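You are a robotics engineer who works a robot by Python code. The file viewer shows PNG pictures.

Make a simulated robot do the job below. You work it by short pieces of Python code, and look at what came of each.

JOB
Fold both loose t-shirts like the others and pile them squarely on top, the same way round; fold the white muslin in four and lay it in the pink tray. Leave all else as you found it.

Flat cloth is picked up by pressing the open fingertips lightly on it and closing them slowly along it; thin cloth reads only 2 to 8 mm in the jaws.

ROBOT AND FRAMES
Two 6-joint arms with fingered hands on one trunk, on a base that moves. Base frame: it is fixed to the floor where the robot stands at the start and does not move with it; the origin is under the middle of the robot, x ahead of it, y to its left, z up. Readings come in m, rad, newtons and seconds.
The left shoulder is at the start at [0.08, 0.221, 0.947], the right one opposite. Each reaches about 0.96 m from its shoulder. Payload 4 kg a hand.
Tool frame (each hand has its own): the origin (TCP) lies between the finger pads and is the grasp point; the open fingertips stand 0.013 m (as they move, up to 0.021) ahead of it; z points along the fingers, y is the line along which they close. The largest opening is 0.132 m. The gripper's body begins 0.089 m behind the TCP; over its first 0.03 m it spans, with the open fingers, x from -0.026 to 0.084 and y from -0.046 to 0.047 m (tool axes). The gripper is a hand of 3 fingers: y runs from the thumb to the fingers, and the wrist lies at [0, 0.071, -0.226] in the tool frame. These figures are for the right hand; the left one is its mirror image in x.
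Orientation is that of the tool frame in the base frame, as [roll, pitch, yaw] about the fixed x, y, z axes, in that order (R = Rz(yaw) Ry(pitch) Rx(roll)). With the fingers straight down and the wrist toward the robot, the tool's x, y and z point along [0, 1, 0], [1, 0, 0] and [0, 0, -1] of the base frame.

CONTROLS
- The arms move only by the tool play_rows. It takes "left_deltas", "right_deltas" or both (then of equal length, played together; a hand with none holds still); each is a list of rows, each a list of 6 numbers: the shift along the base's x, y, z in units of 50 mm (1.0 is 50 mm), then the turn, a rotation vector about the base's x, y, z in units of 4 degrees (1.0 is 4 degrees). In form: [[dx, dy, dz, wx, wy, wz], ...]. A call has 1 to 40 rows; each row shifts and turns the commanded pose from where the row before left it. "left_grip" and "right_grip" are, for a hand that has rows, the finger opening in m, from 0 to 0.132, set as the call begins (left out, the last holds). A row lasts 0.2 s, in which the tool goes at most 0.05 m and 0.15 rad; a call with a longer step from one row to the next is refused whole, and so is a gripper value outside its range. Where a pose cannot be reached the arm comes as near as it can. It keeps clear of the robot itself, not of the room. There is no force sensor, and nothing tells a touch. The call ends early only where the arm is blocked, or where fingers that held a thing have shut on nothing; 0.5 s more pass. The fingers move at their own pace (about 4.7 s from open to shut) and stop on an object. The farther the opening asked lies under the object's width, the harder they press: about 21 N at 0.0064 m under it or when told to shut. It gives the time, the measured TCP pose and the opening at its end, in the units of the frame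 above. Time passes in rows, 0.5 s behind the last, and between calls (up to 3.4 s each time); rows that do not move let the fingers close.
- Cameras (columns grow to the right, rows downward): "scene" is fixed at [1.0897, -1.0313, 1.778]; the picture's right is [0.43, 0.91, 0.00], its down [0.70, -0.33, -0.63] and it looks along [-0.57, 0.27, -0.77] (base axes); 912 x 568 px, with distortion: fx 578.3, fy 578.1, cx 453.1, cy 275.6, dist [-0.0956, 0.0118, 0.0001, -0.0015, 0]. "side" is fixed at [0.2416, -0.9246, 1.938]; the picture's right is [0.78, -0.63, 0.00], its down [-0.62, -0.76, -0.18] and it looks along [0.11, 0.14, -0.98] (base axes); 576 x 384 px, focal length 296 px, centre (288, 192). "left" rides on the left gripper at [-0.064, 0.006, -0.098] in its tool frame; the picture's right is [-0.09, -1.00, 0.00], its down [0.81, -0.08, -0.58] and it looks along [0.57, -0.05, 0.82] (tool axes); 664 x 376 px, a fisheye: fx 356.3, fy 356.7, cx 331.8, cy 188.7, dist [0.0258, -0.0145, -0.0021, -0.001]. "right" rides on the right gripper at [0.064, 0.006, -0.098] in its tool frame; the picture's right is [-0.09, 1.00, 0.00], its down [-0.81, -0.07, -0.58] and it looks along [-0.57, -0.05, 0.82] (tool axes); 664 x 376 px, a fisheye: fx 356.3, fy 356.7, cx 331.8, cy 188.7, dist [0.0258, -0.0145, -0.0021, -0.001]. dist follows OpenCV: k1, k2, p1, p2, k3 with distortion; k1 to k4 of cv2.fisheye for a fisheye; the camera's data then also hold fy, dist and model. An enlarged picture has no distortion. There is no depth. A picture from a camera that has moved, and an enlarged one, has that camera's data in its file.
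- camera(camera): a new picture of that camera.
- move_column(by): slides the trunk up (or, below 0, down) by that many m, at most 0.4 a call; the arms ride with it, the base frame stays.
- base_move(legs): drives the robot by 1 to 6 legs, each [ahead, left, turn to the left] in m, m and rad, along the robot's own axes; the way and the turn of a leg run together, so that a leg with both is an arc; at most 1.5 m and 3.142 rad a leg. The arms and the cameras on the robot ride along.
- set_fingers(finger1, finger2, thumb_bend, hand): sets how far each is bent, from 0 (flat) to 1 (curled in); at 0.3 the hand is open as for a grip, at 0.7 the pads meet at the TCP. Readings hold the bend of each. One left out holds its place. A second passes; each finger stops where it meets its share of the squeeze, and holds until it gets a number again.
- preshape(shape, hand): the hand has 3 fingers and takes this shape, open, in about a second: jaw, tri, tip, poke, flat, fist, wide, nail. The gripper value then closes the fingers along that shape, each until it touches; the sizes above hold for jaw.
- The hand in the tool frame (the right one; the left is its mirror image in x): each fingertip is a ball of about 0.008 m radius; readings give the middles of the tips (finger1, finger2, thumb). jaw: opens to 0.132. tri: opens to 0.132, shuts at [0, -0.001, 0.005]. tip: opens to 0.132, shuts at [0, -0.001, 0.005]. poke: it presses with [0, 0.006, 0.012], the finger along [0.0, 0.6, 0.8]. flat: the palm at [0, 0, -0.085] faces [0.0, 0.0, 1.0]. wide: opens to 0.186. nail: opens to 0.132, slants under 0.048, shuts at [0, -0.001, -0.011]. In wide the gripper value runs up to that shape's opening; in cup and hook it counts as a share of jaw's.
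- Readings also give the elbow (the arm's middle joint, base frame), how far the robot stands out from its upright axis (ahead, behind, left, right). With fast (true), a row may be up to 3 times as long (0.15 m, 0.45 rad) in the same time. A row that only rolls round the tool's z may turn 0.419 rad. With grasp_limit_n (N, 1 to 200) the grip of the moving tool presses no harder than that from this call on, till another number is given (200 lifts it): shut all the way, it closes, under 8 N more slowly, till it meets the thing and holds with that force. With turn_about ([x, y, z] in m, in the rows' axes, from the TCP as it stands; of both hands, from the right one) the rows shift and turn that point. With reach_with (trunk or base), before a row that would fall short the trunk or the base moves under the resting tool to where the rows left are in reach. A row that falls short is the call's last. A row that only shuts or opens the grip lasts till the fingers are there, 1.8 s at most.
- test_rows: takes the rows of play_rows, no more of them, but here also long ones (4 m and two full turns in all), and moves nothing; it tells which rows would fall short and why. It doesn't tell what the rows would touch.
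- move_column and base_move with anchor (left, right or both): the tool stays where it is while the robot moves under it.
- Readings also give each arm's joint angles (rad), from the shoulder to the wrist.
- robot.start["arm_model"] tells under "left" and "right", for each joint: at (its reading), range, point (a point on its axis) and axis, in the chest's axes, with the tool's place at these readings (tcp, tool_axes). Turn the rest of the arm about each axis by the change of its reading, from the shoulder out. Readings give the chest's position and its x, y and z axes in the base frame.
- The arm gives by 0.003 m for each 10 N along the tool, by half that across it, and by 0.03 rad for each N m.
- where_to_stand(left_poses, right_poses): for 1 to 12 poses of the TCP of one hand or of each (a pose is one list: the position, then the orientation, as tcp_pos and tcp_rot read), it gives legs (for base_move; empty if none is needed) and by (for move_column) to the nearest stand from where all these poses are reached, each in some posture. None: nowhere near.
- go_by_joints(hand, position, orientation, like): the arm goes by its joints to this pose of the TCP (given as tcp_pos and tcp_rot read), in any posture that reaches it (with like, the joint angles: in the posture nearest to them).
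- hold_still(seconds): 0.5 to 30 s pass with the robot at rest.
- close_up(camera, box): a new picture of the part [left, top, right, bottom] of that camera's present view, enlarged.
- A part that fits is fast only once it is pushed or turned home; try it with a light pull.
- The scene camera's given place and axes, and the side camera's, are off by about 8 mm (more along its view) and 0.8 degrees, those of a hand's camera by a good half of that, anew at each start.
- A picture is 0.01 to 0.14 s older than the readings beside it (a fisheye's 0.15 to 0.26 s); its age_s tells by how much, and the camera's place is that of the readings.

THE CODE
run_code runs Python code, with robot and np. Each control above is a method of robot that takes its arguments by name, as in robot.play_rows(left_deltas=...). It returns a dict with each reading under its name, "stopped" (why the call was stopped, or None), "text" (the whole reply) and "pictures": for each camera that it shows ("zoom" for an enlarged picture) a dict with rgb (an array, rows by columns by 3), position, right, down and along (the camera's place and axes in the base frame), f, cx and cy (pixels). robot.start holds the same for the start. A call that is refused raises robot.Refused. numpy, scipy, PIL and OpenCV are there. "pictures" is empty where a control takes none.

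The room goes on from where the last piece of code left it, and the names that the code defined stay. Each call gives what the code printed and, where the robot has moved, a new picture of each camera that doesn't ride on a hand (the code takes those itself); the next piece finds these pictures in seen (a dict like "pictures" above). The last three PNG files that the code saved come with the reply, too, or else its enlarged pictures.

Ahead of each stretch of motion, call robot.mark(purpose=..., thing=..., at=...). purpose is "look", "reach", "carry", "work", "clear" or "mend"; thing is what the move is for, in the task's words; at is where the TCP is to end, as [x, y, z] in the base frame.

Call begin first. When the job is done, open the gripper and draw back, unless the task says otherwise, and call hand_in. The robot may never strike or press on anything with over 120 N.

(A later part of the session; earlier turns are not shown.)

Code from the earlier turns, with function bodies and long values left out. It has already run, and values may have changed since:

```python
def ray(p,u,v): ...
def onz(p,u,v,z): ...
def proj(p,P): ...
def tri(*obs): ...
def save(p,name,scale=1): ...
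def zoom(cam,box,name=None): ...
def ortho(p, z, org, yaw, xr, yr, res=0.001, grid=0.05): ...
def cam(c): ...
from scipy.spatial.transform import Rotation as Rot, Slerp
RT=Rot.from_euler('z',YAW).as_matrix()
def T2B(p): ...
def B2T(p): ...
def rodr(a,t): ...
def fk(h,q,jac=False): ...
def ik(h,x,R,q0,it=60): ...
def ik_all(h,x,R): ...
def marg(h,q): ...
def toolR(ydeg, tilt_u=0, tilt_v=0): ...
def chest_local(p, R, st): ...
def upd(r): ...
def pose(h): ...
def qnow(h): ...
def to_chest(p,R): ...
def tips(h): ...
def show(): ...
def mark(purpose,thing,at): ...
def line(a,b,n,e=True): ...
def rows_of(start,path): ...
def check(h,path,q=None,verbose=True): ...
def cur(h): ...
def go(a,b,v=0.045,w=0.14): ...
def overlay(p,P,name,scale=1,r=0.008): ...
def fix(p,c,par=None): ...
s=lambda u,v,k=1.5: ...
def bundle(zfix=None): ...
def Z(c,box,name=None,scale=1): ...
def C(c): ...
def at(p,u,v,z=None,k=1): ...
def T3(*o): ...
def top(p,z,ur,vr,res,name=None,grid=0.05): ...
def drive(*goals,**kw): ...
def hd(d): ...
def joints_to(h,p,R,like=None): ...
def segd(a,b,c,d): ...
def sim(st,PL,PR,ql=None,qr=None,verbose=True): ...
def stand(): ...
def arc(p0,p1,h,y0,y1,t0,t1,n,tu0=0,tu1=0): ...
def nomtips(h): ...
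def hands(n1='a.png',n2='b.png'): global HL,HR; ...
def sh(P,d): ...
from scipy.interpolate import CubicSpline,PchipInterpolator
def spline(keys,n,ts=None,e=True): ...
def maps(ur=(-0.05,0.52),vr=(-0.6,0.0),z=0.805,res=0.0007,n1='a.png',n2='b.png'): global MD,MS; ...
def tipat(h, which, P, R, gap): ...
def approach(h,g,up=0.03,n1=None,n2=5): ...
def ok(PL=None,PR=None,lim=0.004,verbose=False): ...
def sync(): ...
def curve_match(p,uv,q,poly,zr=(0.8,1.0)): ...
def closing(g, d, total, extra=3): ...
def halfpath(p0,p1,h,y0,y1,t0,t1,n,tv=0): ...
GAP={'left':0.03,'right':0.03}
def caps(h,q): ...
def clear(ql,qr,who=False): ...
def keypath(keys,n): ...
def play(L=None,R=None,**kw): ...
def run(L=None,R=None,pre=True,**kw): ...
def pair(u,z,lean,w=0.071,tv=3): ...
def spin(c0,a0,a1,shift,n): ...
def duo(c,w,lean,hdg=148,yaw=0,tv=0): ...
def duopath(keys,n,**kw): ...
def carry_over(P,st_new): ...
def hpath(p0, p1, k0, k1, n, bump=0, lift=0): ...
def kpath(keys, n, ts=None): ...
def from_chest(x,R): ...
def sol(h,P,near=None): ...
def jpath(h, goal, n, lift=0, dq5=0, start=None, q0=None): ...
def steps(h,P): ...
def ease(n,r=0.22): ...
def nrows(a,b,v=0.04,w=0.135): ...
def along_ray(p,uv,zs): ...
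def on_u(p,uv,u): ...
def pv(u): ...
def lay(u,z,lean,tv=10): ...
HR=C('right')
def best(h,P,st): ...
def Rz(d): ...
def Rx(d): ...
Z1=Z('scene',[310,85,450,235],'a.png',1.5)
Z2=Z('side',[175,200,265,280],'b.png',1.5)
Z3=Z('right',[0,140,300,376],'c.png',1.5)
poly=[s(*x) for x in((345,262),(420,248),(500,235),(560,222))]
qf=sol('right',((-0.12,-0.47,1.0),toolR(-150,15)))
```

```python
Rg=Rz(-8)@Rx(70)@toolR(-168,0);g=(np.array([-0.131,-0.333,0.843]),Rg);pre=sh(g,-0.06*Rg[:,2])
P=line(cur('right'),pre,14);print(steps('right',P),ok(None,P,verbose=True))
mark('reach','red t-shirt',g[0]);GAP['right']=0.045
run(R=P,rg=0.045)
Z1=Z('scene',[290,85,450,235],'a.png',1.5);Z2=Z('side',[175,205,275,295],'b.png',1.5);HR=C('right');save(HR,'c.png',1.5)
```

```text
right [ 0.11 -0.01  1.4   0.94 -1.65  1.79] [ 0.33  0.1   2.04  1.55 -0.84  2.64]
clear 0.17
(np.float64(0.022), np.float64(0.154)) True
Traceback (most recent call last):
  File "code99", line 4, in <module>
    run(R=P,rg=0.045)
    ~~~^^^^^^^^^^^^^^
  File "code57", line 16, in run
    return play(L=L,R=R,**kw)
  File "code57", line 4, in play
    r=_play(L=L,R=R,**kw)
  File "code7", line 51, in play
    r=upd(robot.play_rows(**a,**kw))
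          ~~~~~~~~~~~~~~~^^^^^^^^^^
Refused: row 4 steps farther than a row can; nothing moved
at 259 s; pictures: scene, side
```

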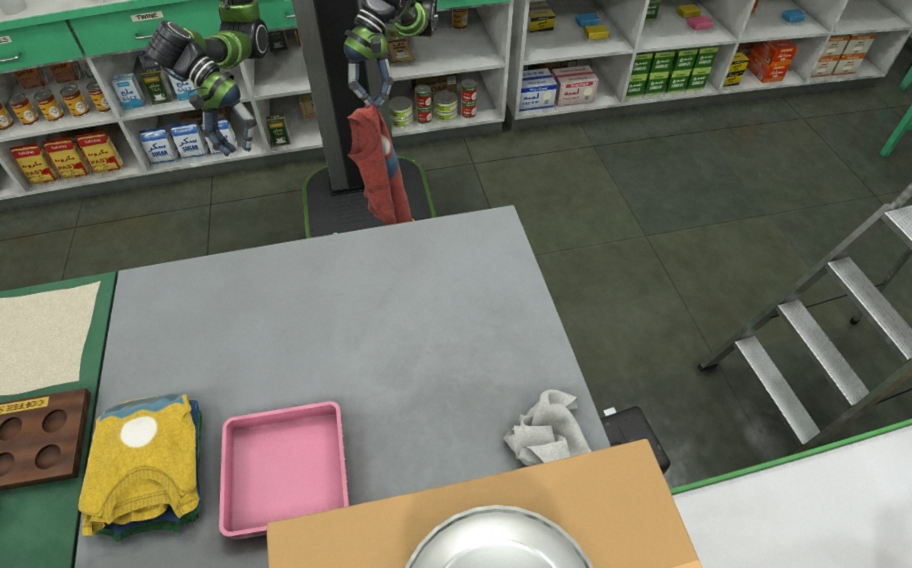

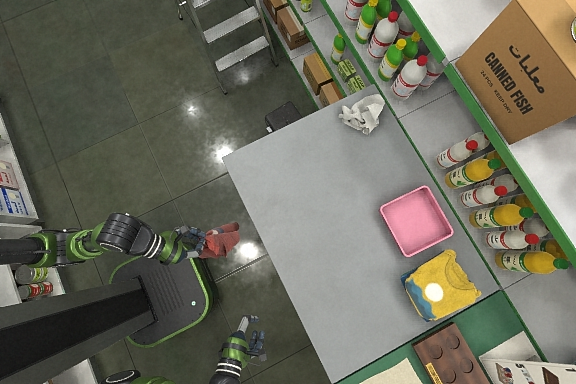

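```python
P=line(cur('right'),pre,16);print(steps('right',P))
run(R=P,rg=0.045)
Z1=Z('scene',[290,85,450,235],'a.png',1.5);Z2=Z('side',[175,205,275,295],'b.png',1.5);HR=C('right');save(HR,'c.png',1.5)
```

```text
(np.float64(0.019), np.float64(0.134))
t 262.5 stopped None base [-0.677 -0.335] -0.2 chest z 1.4004
  left [-0.1555 -0.29    1.0402] y [-0.13  0.99 -0.06] z [ 0.47  0.   -0.88] gap 0.0 q [-0.32  0.07  2.25  0.48 -1.55  2.04] tipz [1.0403 1.0284 1.0361]
  right [-0.1381 -0.3891  0.8628] y [-0.98  0.07 -0.2 ] z [ 0.13  0.93 -0.34] gap 0.0441 q [ 0.11 -0.02  1.41  1.55 -0.84  2.64] tipz [0.844  0.867  0.8684]
at 262 s; pictures: scene, side, a.png, b.png, c.png
```

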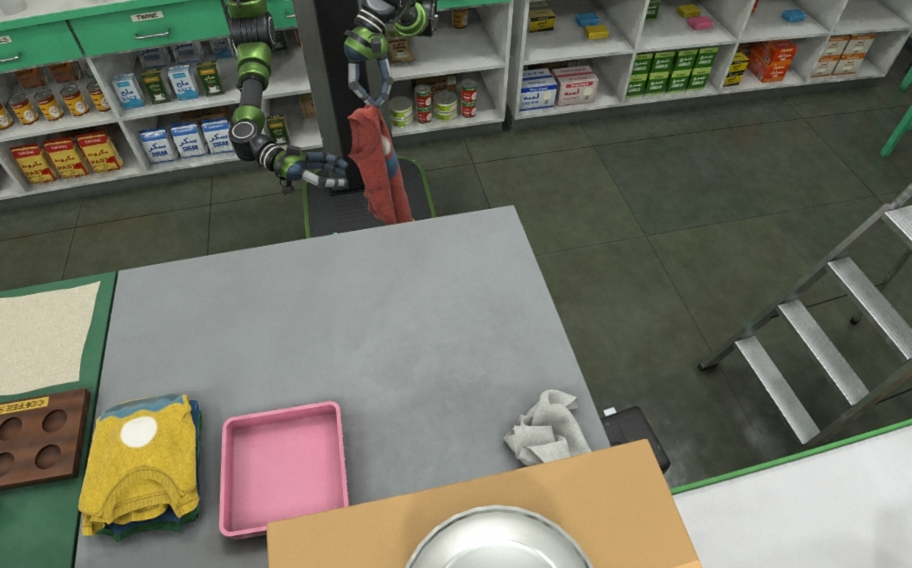

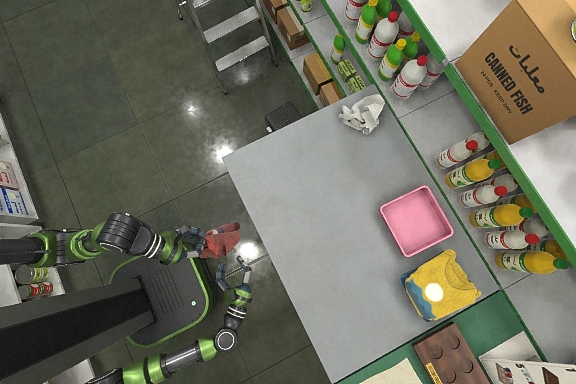

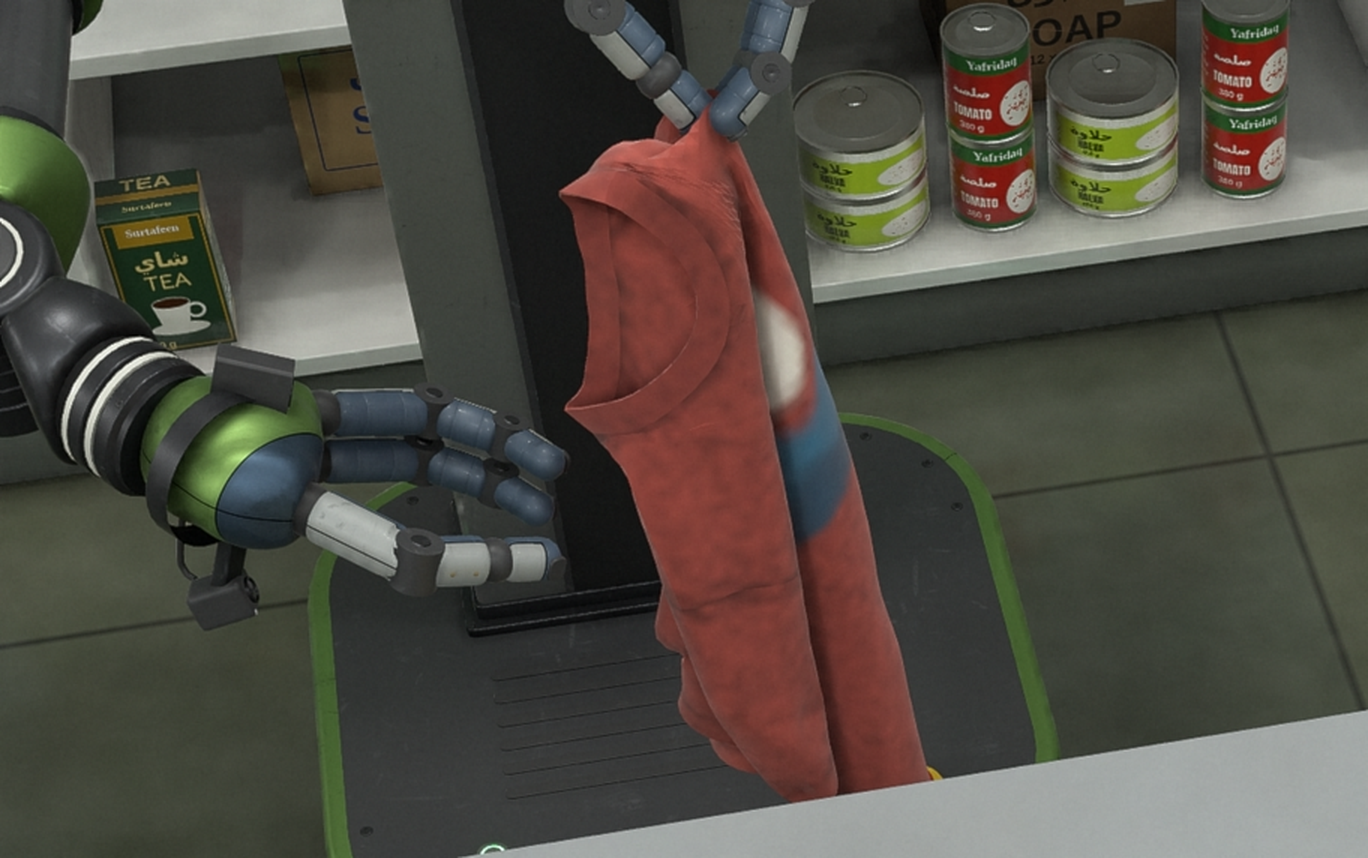

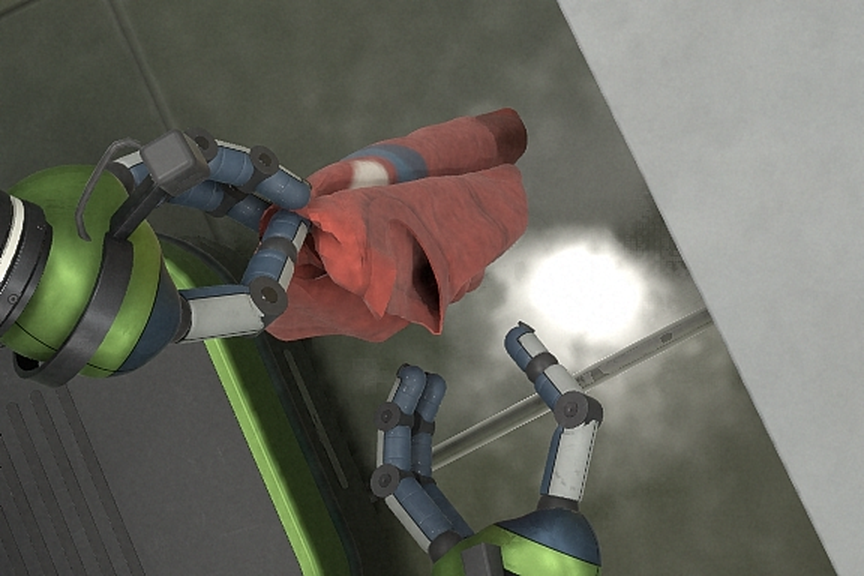

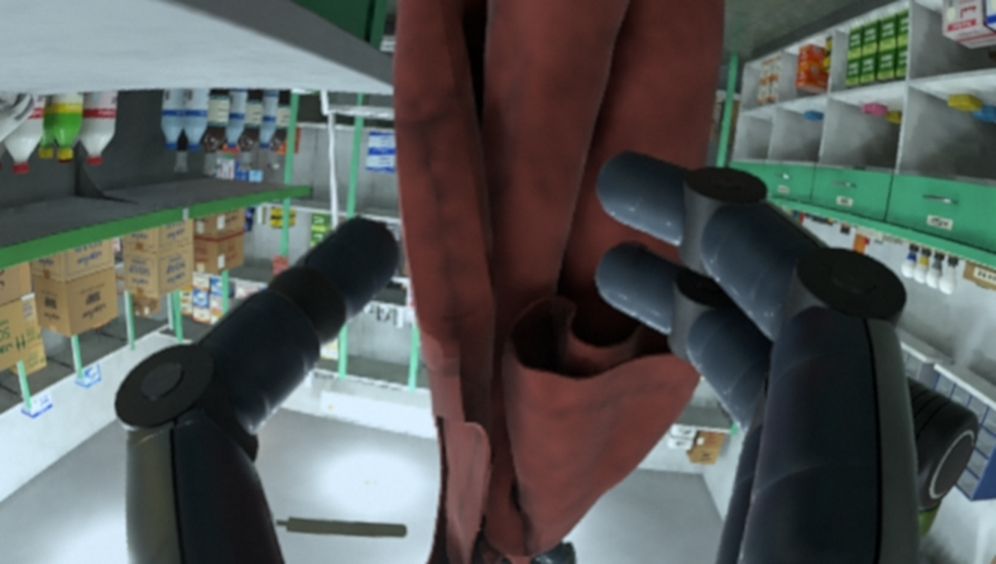

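```python
def on_v(p,uv,v):
    o,d=ray(p,*uv);o=B2T(o);d=RT.T@d;return np.round(o+d*(v-o[1])/d[1],4)
poly=[s(*x) for x in((425,20),(432,115),(440,220),(455,300),(462,380),(470,420))]
for uv in((625,475),(640,515),(657,565),(673,605)):
    print(uv,curve_match(Z1,s(*uv),HR,poly,(0.7,0.95)))
for nm,uv in(('front',(405,230)),('seam',(442,230)),('back',(491,230)),('mid',(530,230)),('midR',(572,230)),('front',(415,300)),('back',(494,300)),('cuff',(510,345)),('cuff',(560,298))):
    print(nm,[on_v(HR,s(*uv),v).tolist() for v in(-0.345,-0.32,-0.30)])
Z3=Z('right',[220,0,500,376],'c.png',1.3)
im=np.clip((Z3['rgb']/255.)**0.6*255*1.1,0,255).astype(np.uint8);save(im,'c.png',1.4)
```

```text
(625, 475) (array([-0.1248, -0.348 ,  0.8936]), np.float64(0.6))
(640, 515) (array([-0.1198, -0.3446,  0.8754]), np.float64(0.2))
(657, 565) (array([-0.1137, -0.3411,  0.8523]), np.float64(0.1))
(673, 605) (array([-0.109 , -0.3373,  0.8328]), np.float64(0.8))
front [[-0.106, -0.345, 0.8677], [-0.0994, -0.32, 0.8722], [-0.0941, -0.3, 0.8759]]
seam [[-0.1174, -0.345, 0.8663], [-0.1127, -0.32, 0.8707], [-0.1089, -0.3, 0.8742]]
back [[-0.1321, -0.345, 0.8645], [-0.1297, -0.32, 0.8686], [-0.1278, -0.3, 0.8718]]
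mid [[-0.1436, -0.345, 0.863], [-0.143, -0.32, 0.8669], [-0.1426, -0.3, 0.8699]]
midR [[-0.1558, -0.345, 0.8614], [-0.1572, -0.32, 0.865], [-0.1583, -0.3, 0.8678]]
front [[-0.1108, -0.345, 0.8893], [-0.105, -0.32, 0.8973], [-0.1003, -0.3, 0.9038]]
back [[-0.1353, -0.345, 0.8857], [-0.1335, -0.32, 0.8932], [-0.132, -0.3, 0.8992]]
cuff [[-0.1419, -0.345, 0.8996], [-0.1411, -0.32, 0.9093], [-0.1404, -0.3, 0.9171]]
cuff [[-0.1551, -0.345, 0.8823], [-0.1564, -0.32, 0.8893], [-0.1575, -0.3, 0.8949]]
at 262 s; pictures: c.png
```

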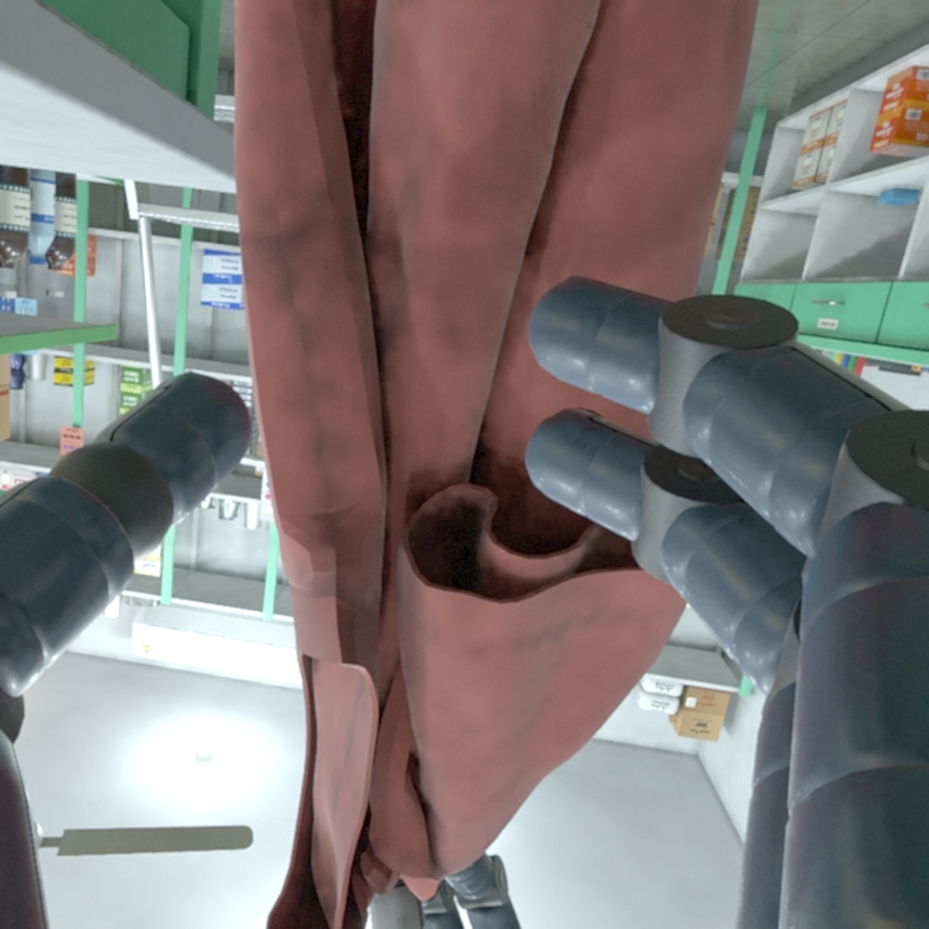

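```python
g=(np.array([-0.1160,-0.3335,0.853]),Rg)
P=spline([cur('right'),sh(g,-0.032*Rg[:,2]),g],8)
GAP['right']=0.032
run(R=P,rg=0.032)
def bright(p,name,k=1.4,gm=0.6): save(np.clip((p['rgb']/255.)**gm*255*1.1,0,255).astype(np.uint8),name,k)
Z1=Z('scene',[330,130,420,200],'a.png',1.2);Z2=Z('side',[195,215,265,275],'b.png',1.5);Z3=Z('right',[220,0,500,376]);bright(Z3,'c.png')
```

```text
t 264.4 stopped None base [-0.677 -0.335] -0.2 chest z 1.4004
  left [-0.1554 -0.2898  1.0401] y [-0.13  0.99 -0.06] z [ 0.47  0.   -0.88] gap 0.0 q [-0.32  0.07  2.25  0.48 -1.55  2.04] tipz [1.0402 1.0283 1.036 ]
  right [-0.1156 -0.3337  0.8526] y [-0.98  0.07 -0.2 ] z [ 0.13  0.93 -0.34] gap 0.0322 q [-0.04  0.05  1.3   1.62 -0.7   2.57] tipz [0.8353 0.8573 0.8561]
at 266 s; pictures: scene, side, a.png, b.png, c.png
```

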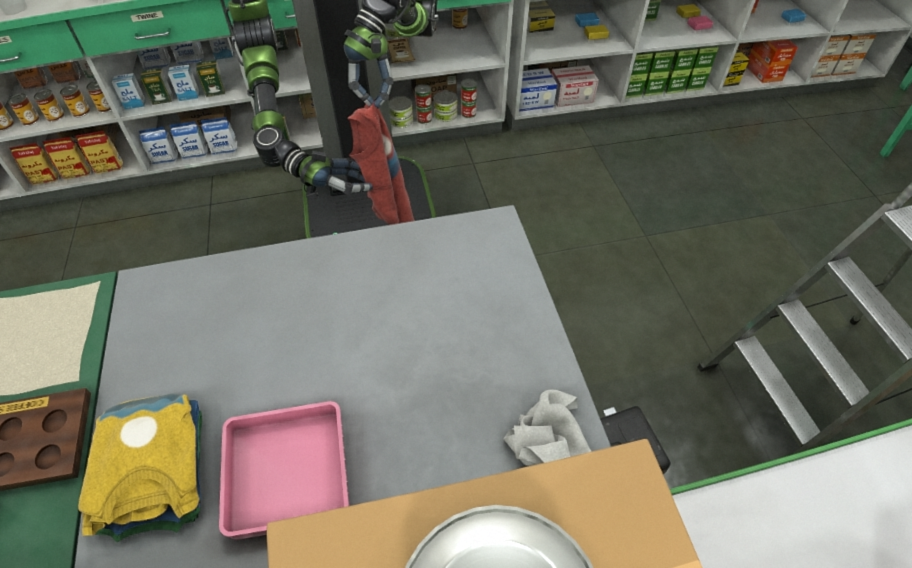

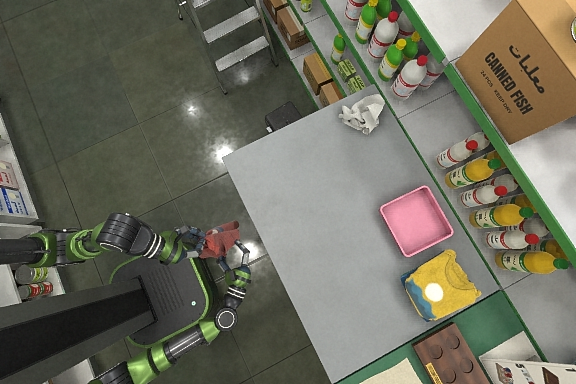

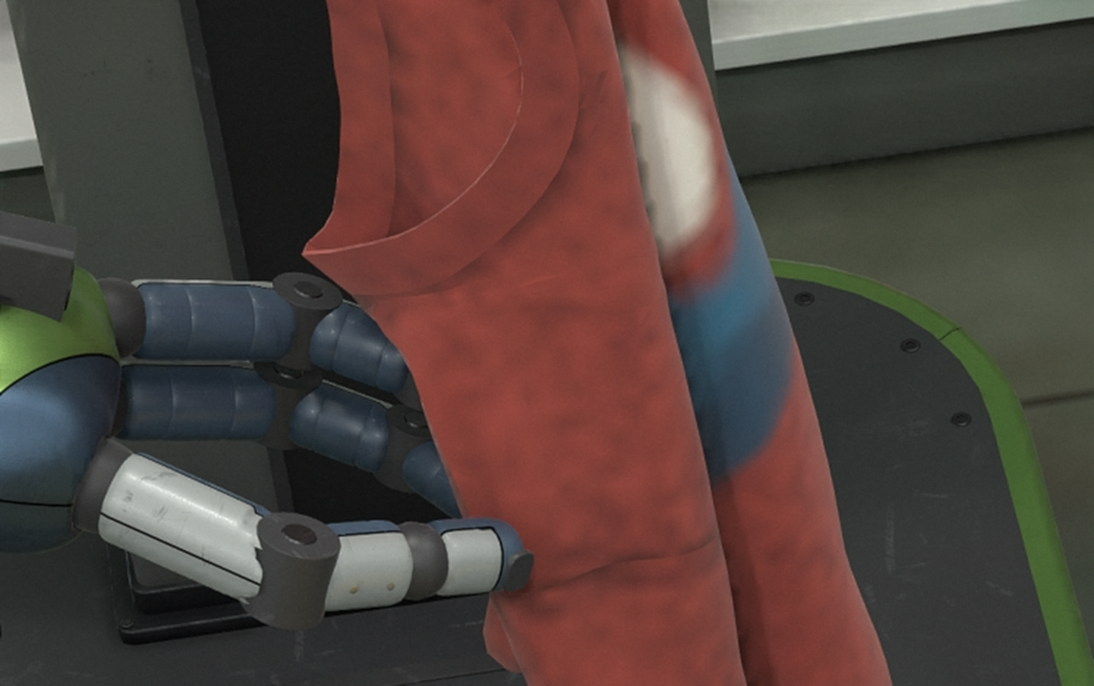

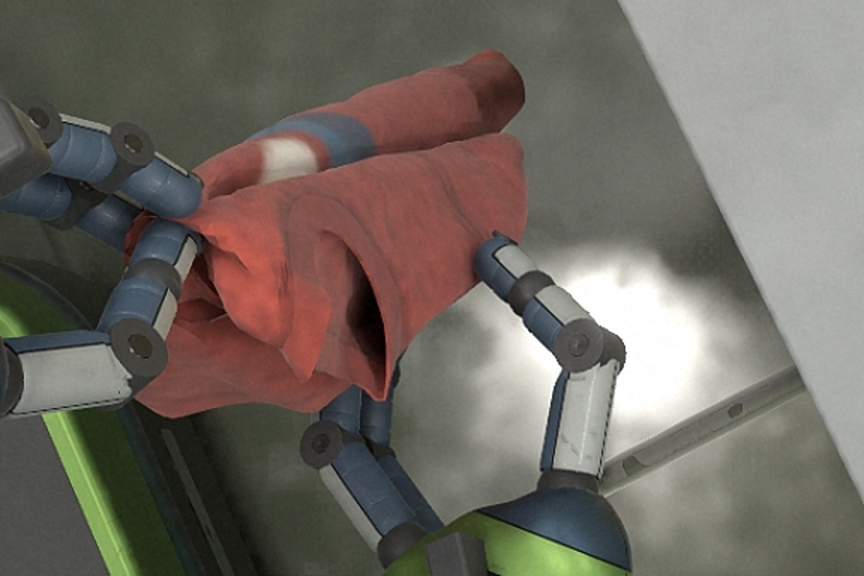

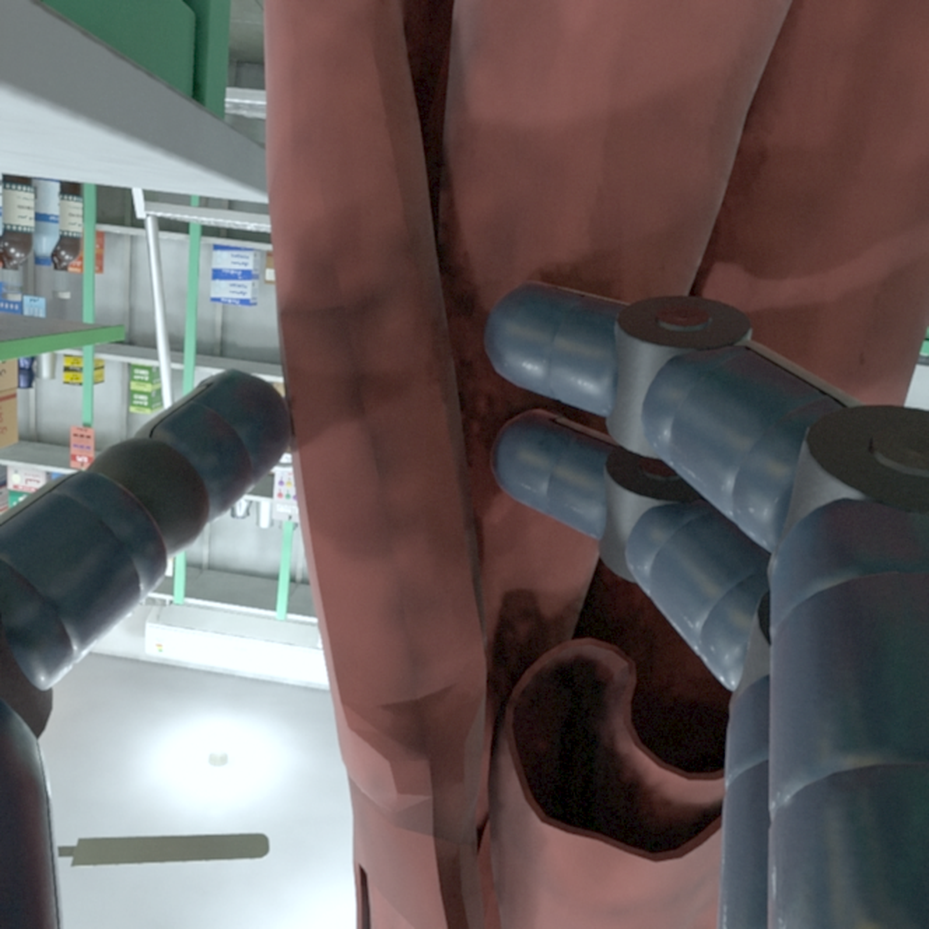

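```python
g2=sh(g,0.003*Rg[:,2])
run(R=[g2]*7,rg=0.0,pre=False,quiet=True);GAP['right']=0.0
Z3=Z('right',[220,0,500,376]);bright(Z3,'c.png',1.0)
eR=(np.array([-0.125,-0.40,1.085]),toolR(-160,18));eL=(np.array([-0.15,-0.235,0.99]),toolR(110,20))
n=16
PR=spline([cur('right'),(np.array([-0.118,-0.41,0.95]),line(cur('right'),eR,2,False)[0][1]),eR],n);PL=line(cur('left'),eL,n)
print(steps('right',PR),ok(PL,PR,verbose=True),np.round([np.linalg.norm(a[0]-b[0]) for a,b in zip(PL,PR)],3));show()
```

```text
left [-0.31  0.03  2.16  0.48 -1.55  2.04] [-0.16  0.07  2.24  0.55 -1.49  2.12]
BAD right 6 16 0.0071 [-0.01 -0.01  1.85  0.77 -0.9   3.  ] [-0.117 -0.403  0.933]
right [-0.05 -0.01  1.32  0.89 -0.85  2.6 ] [ 0.    0.05  1.77  1.58 -0.69  2.98]
clear 0.118
(np.float64(0.022), np.float64(0.098)) False [0.194 0.188 0.181 0.173 0.169 0.166 0.165 0.165 0.165 0.165 0.167 0.171
 0.177 0.184 0.189 0.192]
t 268.1 stopped None base [-0.677 -0.335] -0.2 chest z 1.4004
  left [-0.1555 -0.2899  1.0402] y [-0.13  0.99 -0.06] z [ 0.47  0.   -0.88] gap 0.0 q [-0.32  0.07  2.25  0.48 -1.55  2.04] tipz [1.0403 1.0284 1.0361]
  right [-0.115  -0.331   0.8519] y [-0.98  0.07 -0.2 ] z [ 0.13  0.93 -0.34] gap 0.0 q [-0.05  0.05  1.3   1.63 -0.69  2.57] tipz [0.8375 0.8599 0.851 ]
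at 269 s; pictures: scene, side, c.png
```

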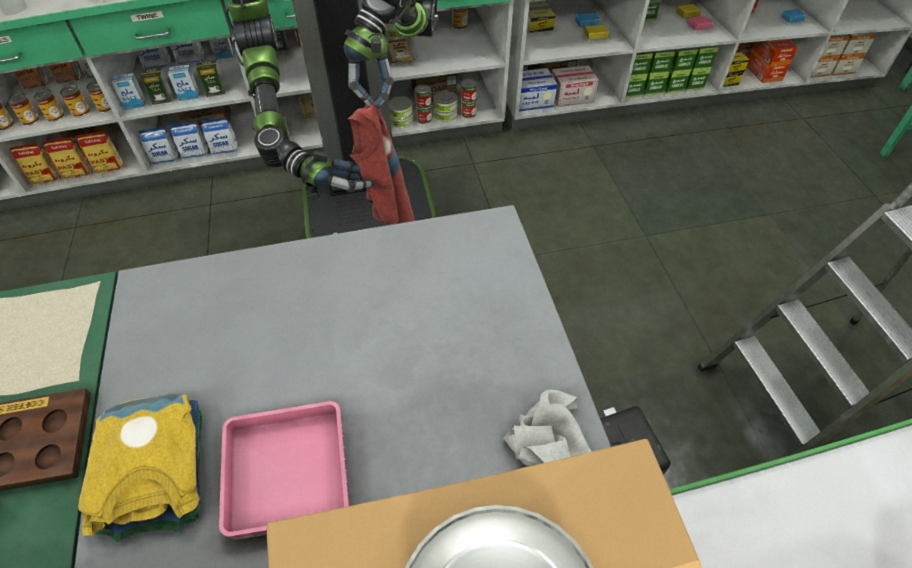

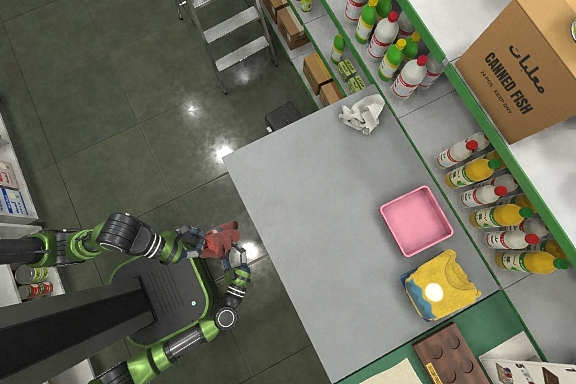

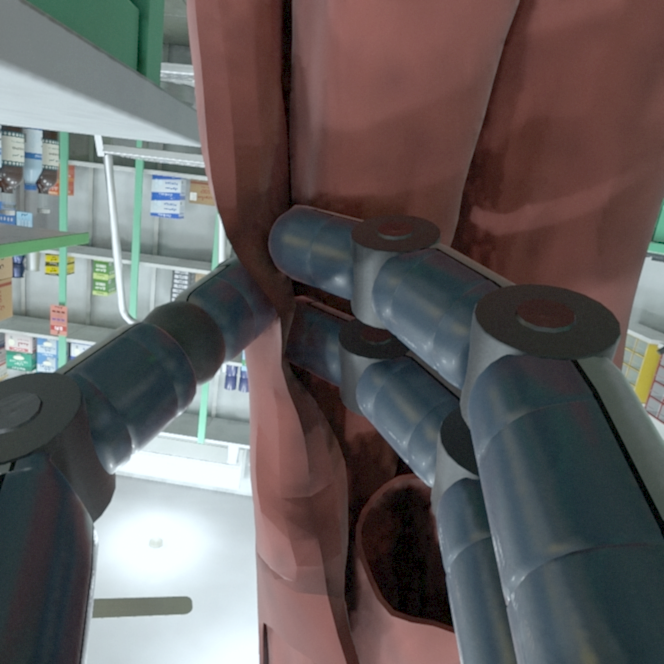

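```python
eR=(np.array([-0.125,-0.40,1.08]),toolR(-155,18))
n=14
PR=jpath('right',eR,n);PL=line(cur('left'),eL,n)
print(steps('right',PR),ok(PL,PR,verbose=True),np.round([np.linalg.norm(a[0]-b[0]) for a,b in zip(PL,PR)],3));print(np.round([p for p,R in PR],3))
```

```text
left [-0.31  0.03  2.16  0.48 -1.54  2.04] [-0.16  0.07  2.24  0.55 -1.49  2.12]
right [-0.35  0.06  1.31 -0.01 -1.44  2.58] [-0.06  0.2   2.23  1.59 -0.71  3.  ]
clear 0.021
(np.float64(0.032), np.float64(0.154)) True [0.19  0.176 0.157 0.138 0.121 0.106 0.094 0.088 0.092 0.107 0.132 0.161
 0.181 0.19 ]
[[-0.117 -0.327  0.857]
 [-0.119 -0.319  0.867]
 [-0.123 -0.309  0.882]
 [-0.127 -0.303  0.896]
 [-0.129 -0.302  0.91 ]
 [-0.129 -0.305  0.924]
 [-0.127 -0.311  0.94 ]
 [-0.124 -0.322  0.958]
 [-0.121 -0.335  0.979]
 [-0.119 -0.35   1.003]
 [-0.118 -0.367  1.03 ]
 [-0.12  -0.384  1.056]
 [-0.123 -0.395  1.073]
 [-0.125 -0.4    1.08 ]]
at 269 s; pictures: none, as the robot has not moved
```

```python
def ypath(keys,n,ts=None,e=True):
    # keys: (u,v,z,yaw,side tilt,heading,lean)
    K=np.array(keys,float);ts=np.linspace(0,1,len(K)) if ts is None else np.array(ts,float)/ts[-1]
    f=PchipInterpolator(ts,K)
    return [(f(t)[:3],Rz(f(t)[3])@Rx(f(t)[4])@toolR(f(t)[5],f(t)[6])) for t in (ease(n) if e else np.linspace(0,1,n+1)[1:])]
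n=15
PR=ypath([(*cur('right')[0],-8,70,-168,0),(-0.118,-0.42,0.95,0,35,-150,8),(-0.125,-0.42,1.08,0,0,-152,18)],n);PL=line(cur('left'),eL,n)
print(steps('right',PR),ok(PL,PR,verbose=True),np.round([np.linalg.norm(a[0]-b[0]) for a,b in zip(PL,PR)],3))
if ok(PL,PR):
    mark('carry','red t-shirt',PR[-1][0]);run(L=PL,R=PR)
    Z1=Z('scene',[270,60,460,240],'a.png',1.3)
```

```text
left [-0.31  0.03  2.16  0.48 -1.55  2.04] [-0.16  0.07  2.24  0.55 -1.49  2.12]
right [-0.29  0.04  1.31  0.07 -1.45  2.58] [ 0.08  0.19  2.25  1.59 -0.71  2.92]
clear 0.104
(np.float64(0.025), np.float64(0.133)) True [0.194 0.189 0.183 0.179 0.178 0.177 0.176 0.172 0.17  0.172 0.177 0.186
 0.196 0.204 0.207]
t 272.7 stopped None base [-0.677 -0.335] -0.2 chest z 1.4004
  left [-0.1496 -0.2353  0.9907] y [-0.32  0.94 -0.11] z [ 0.34  0.   -0.94] gap 0.0 q [-0.16  0.03  2.16  0.55 -1.49  2.12] tipz [0.9886 0.9799 0.9865]
  right [-0.1243 -0.4202  1.0794] y [-0.84 -0.47 -0.27] z [ 0.31 -0.   -0.95] gap 0.0 q [-0.29  0.19  2.25  0.07 -1.46  2.91] tipz [1.0734 1.0707 1.0779]
at 273 s; pictures: scene, side, a.png
```

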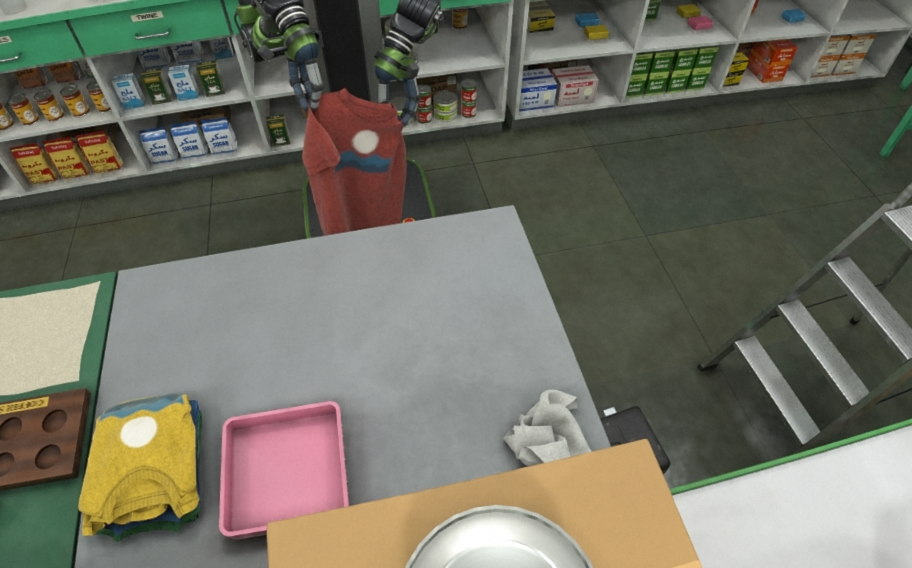

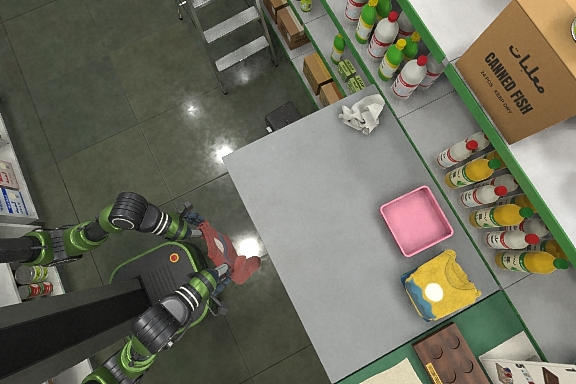

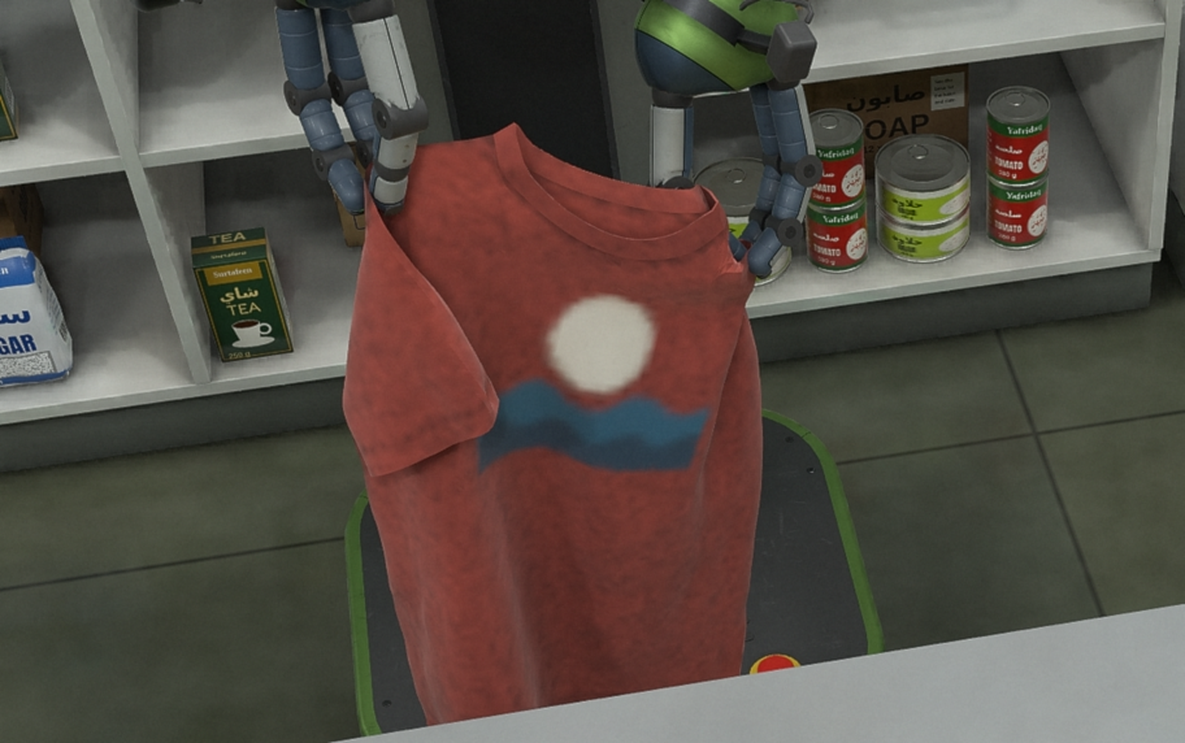

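```python
a=cur('left')
PL=[a]*3+ypath([(*a[0],0,0,110,20),(-0.15,-0.21,0.955,3,-22,135,14),(-0.14,-0.275,0.868,8,-68,165,0)],17)
print(steps('left',PL),ok(PL,None,verbose=True))
mark('reach','red t-shirt',(-0.125,-0.38,0.83));GAP['left']=0.036
run(L=PL,lg=0.036)
```

```text
left [-0.16 -0.1   1.44  0.55 -1.49  2.12] [ 0.14  0.03  2.16  1.52 -0.86  2.66]
clear 0.116
(np.float64(0.02), np.float64(0.166)) True
Traceback (most recent call last):
  File "code106", line 5, in <module>
    run(L=PL,lg=0.036)
    ~~~^^^^^^^^^^^^^^^
  File "code57", line 16, in run
    return play(L=L,R=R,**kw)
  File "code57", line 4, in play
    r=_play(L=L,R=R,**kw)
  File "code7", line 51, in play
    r=upd(robot.play_rows(**a,**kw))
          ~~~~~~~~~~~~~~~^^^^^^^^^^
Refused: row 15 steps farther than a row can; nothing moved
at 274 s; pictures: scene, side
```

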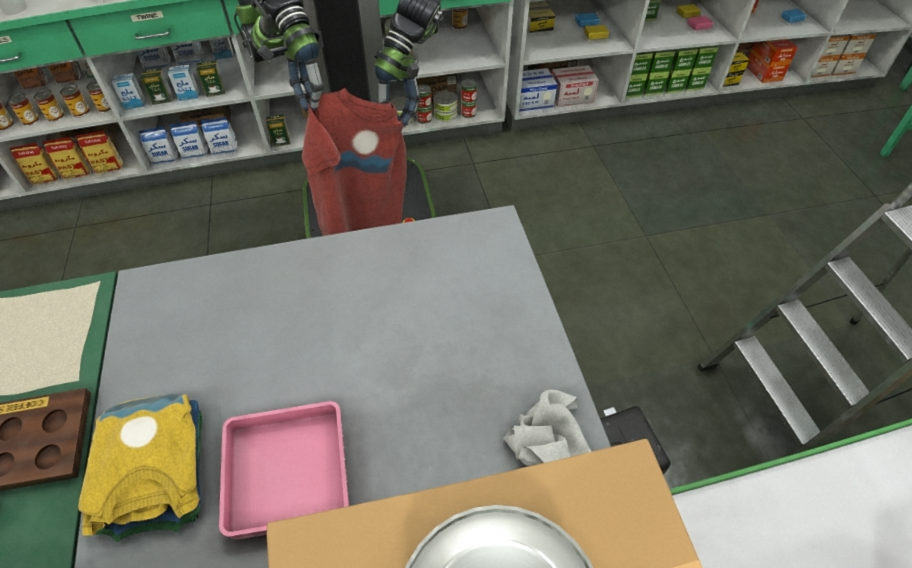

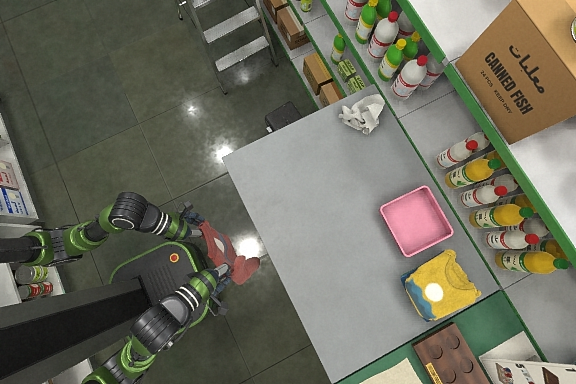

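```python
Z1=Z('scene',[270,75,430,235],'a.png',1.5);Z2=Z('side',[185,215,285,305],'b.png',1.5);HL=C('left');bright(HL,'c.png',1.5)
```

```text
at 279 s; pictures: a.png, b.png, c.png
```

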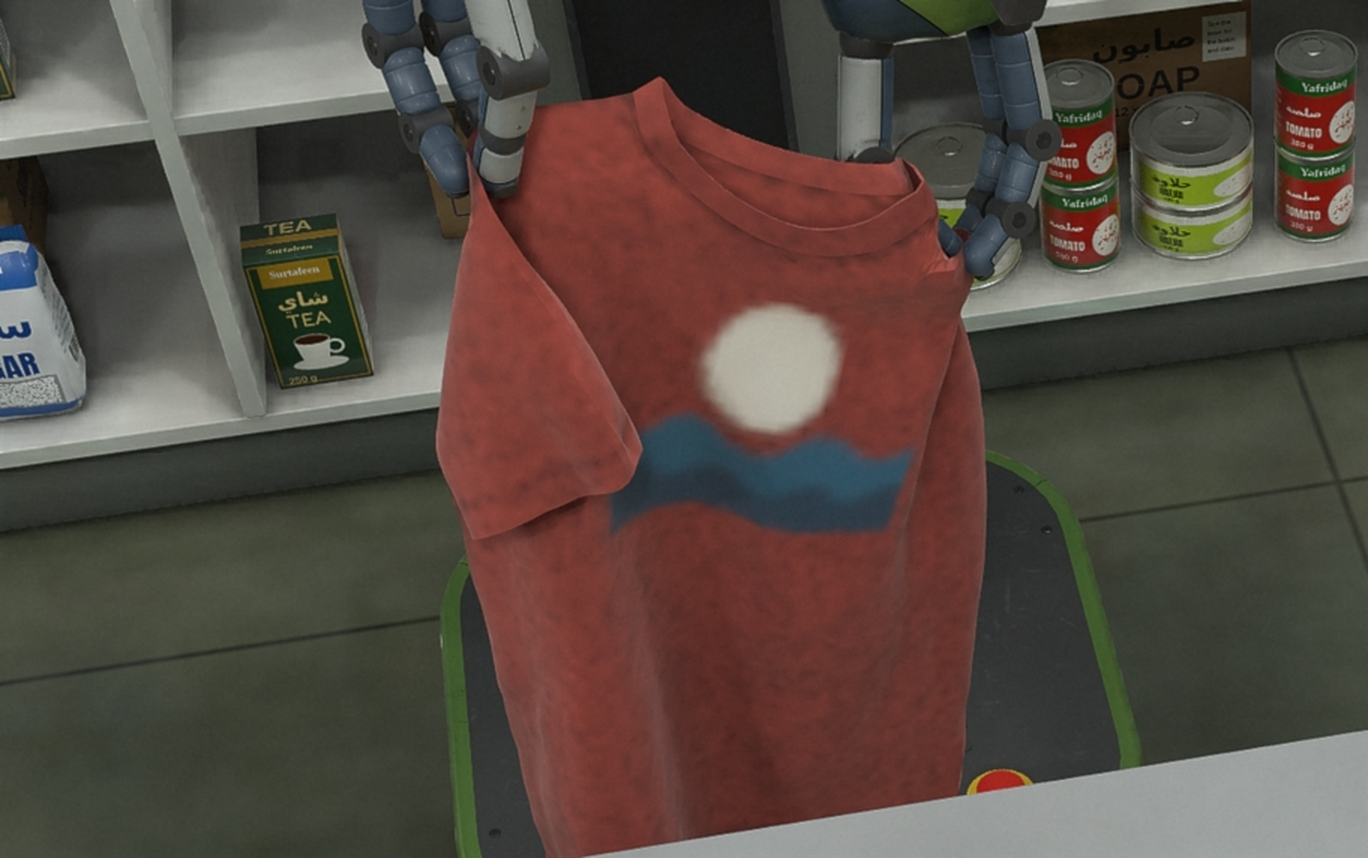

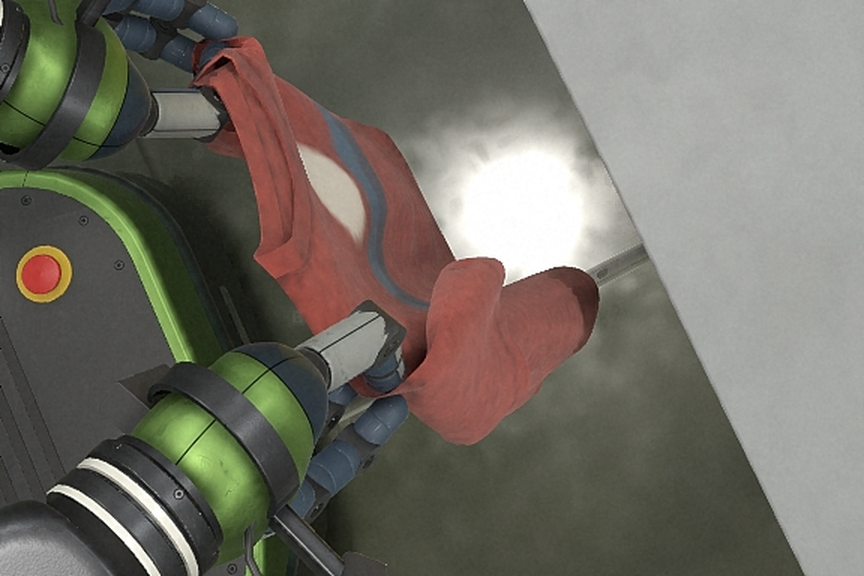

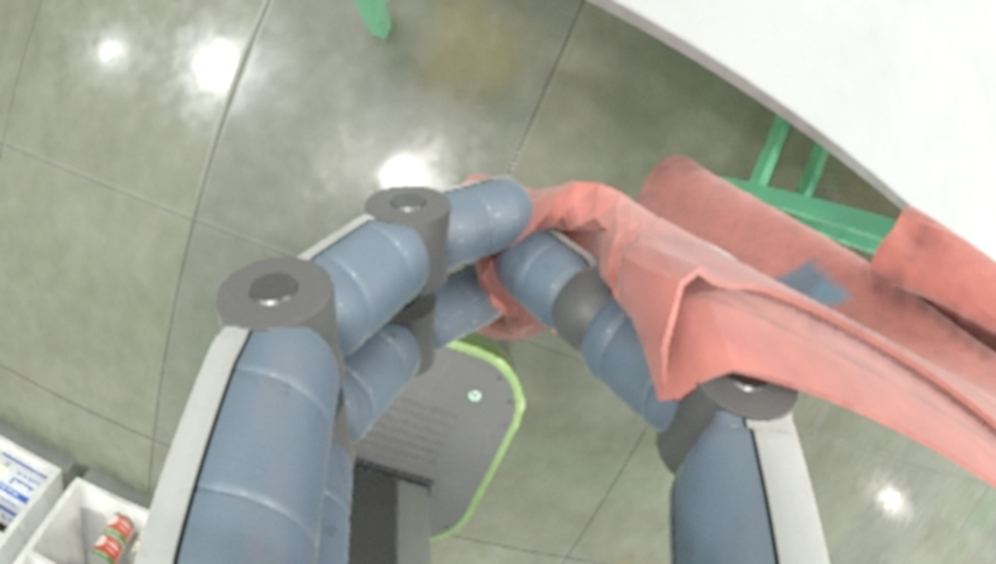

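```python
def even(h,P,n,start=None):
    # resample a path to n rows, eased along its own length (shift and turn together)
    Q=[start or cur(h)]+list(P);Rs=Rot.from_matrix([x[1] for x in Q]);X=np.array([x[0] for x in Q])
    d=np.maximum(np.linalg.norm(np.diff(X,axis=0),axis=1)/0.03,(Rs[1:]*Rs[:-1].inv()).magnitude()/0.14)+1e-6
    t=np.r_[0,np.cumsum(d)]/d.sum();sl=Slerp(t,Rs)
    return [(np.array([np.interp(x,t,X[:,k]) for k in range(3)]),sl(min(x,1)).as_matrix()) for x in ease(n)]
a=cur('left')
PL=[a]*3+even('left',ypath([(*a[0],0,0,110,20),(-0.15,-0.21,0.955,3,-22,135,14),(-0.14,-0.275,0.868,8,-68,165,0)],60,e=False),17)
print(steps('left',PL),ok(PL,None,verbose=True))
GAP['left']=0.036
run(L=PL,lg=0.036)
Z1=Z('scene',[270,75,430,235],'a.png',1.5);Z2=Z('side',[185,215,285,305],'b.png',1.5);HL=C('left');bright(HL,'c.png',1.5)
```

```text
left [-0.16 -0.1   1.44  0.55 -1.49  2.12] [ 0.14  0.03  2.16  1.52 -0.86  2.66]
clear 0.113
(np.float64(0.016), np.float64(0.127)) True
t 287.7 stopped None base [-0.677 -0.335] -0.2 chest z 1.4004
  left [-0.1401 -0.2752  0.8683] y [-0.97 -0.04 -0.24] z [ 0.13 -0.92 -0.37] gap 0.0353 q [ 0.12 -0.03  1.45  1.52 -0.86  2.62] tipz [0.8491 0.8714 0.8738]
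  right [-0.1242 -0.4198  1.0794] y [-0.84 -0.47 -0.27] z [ 0.31 -0.   -0.95] gap 0.0 q [-0.29  0.19  2.25  0.07 -1.46  2.91] tipz [1.0734 1.0707 1.0779]
at 289 s; pictures: scene, side, a.png, b.png, c.png
```

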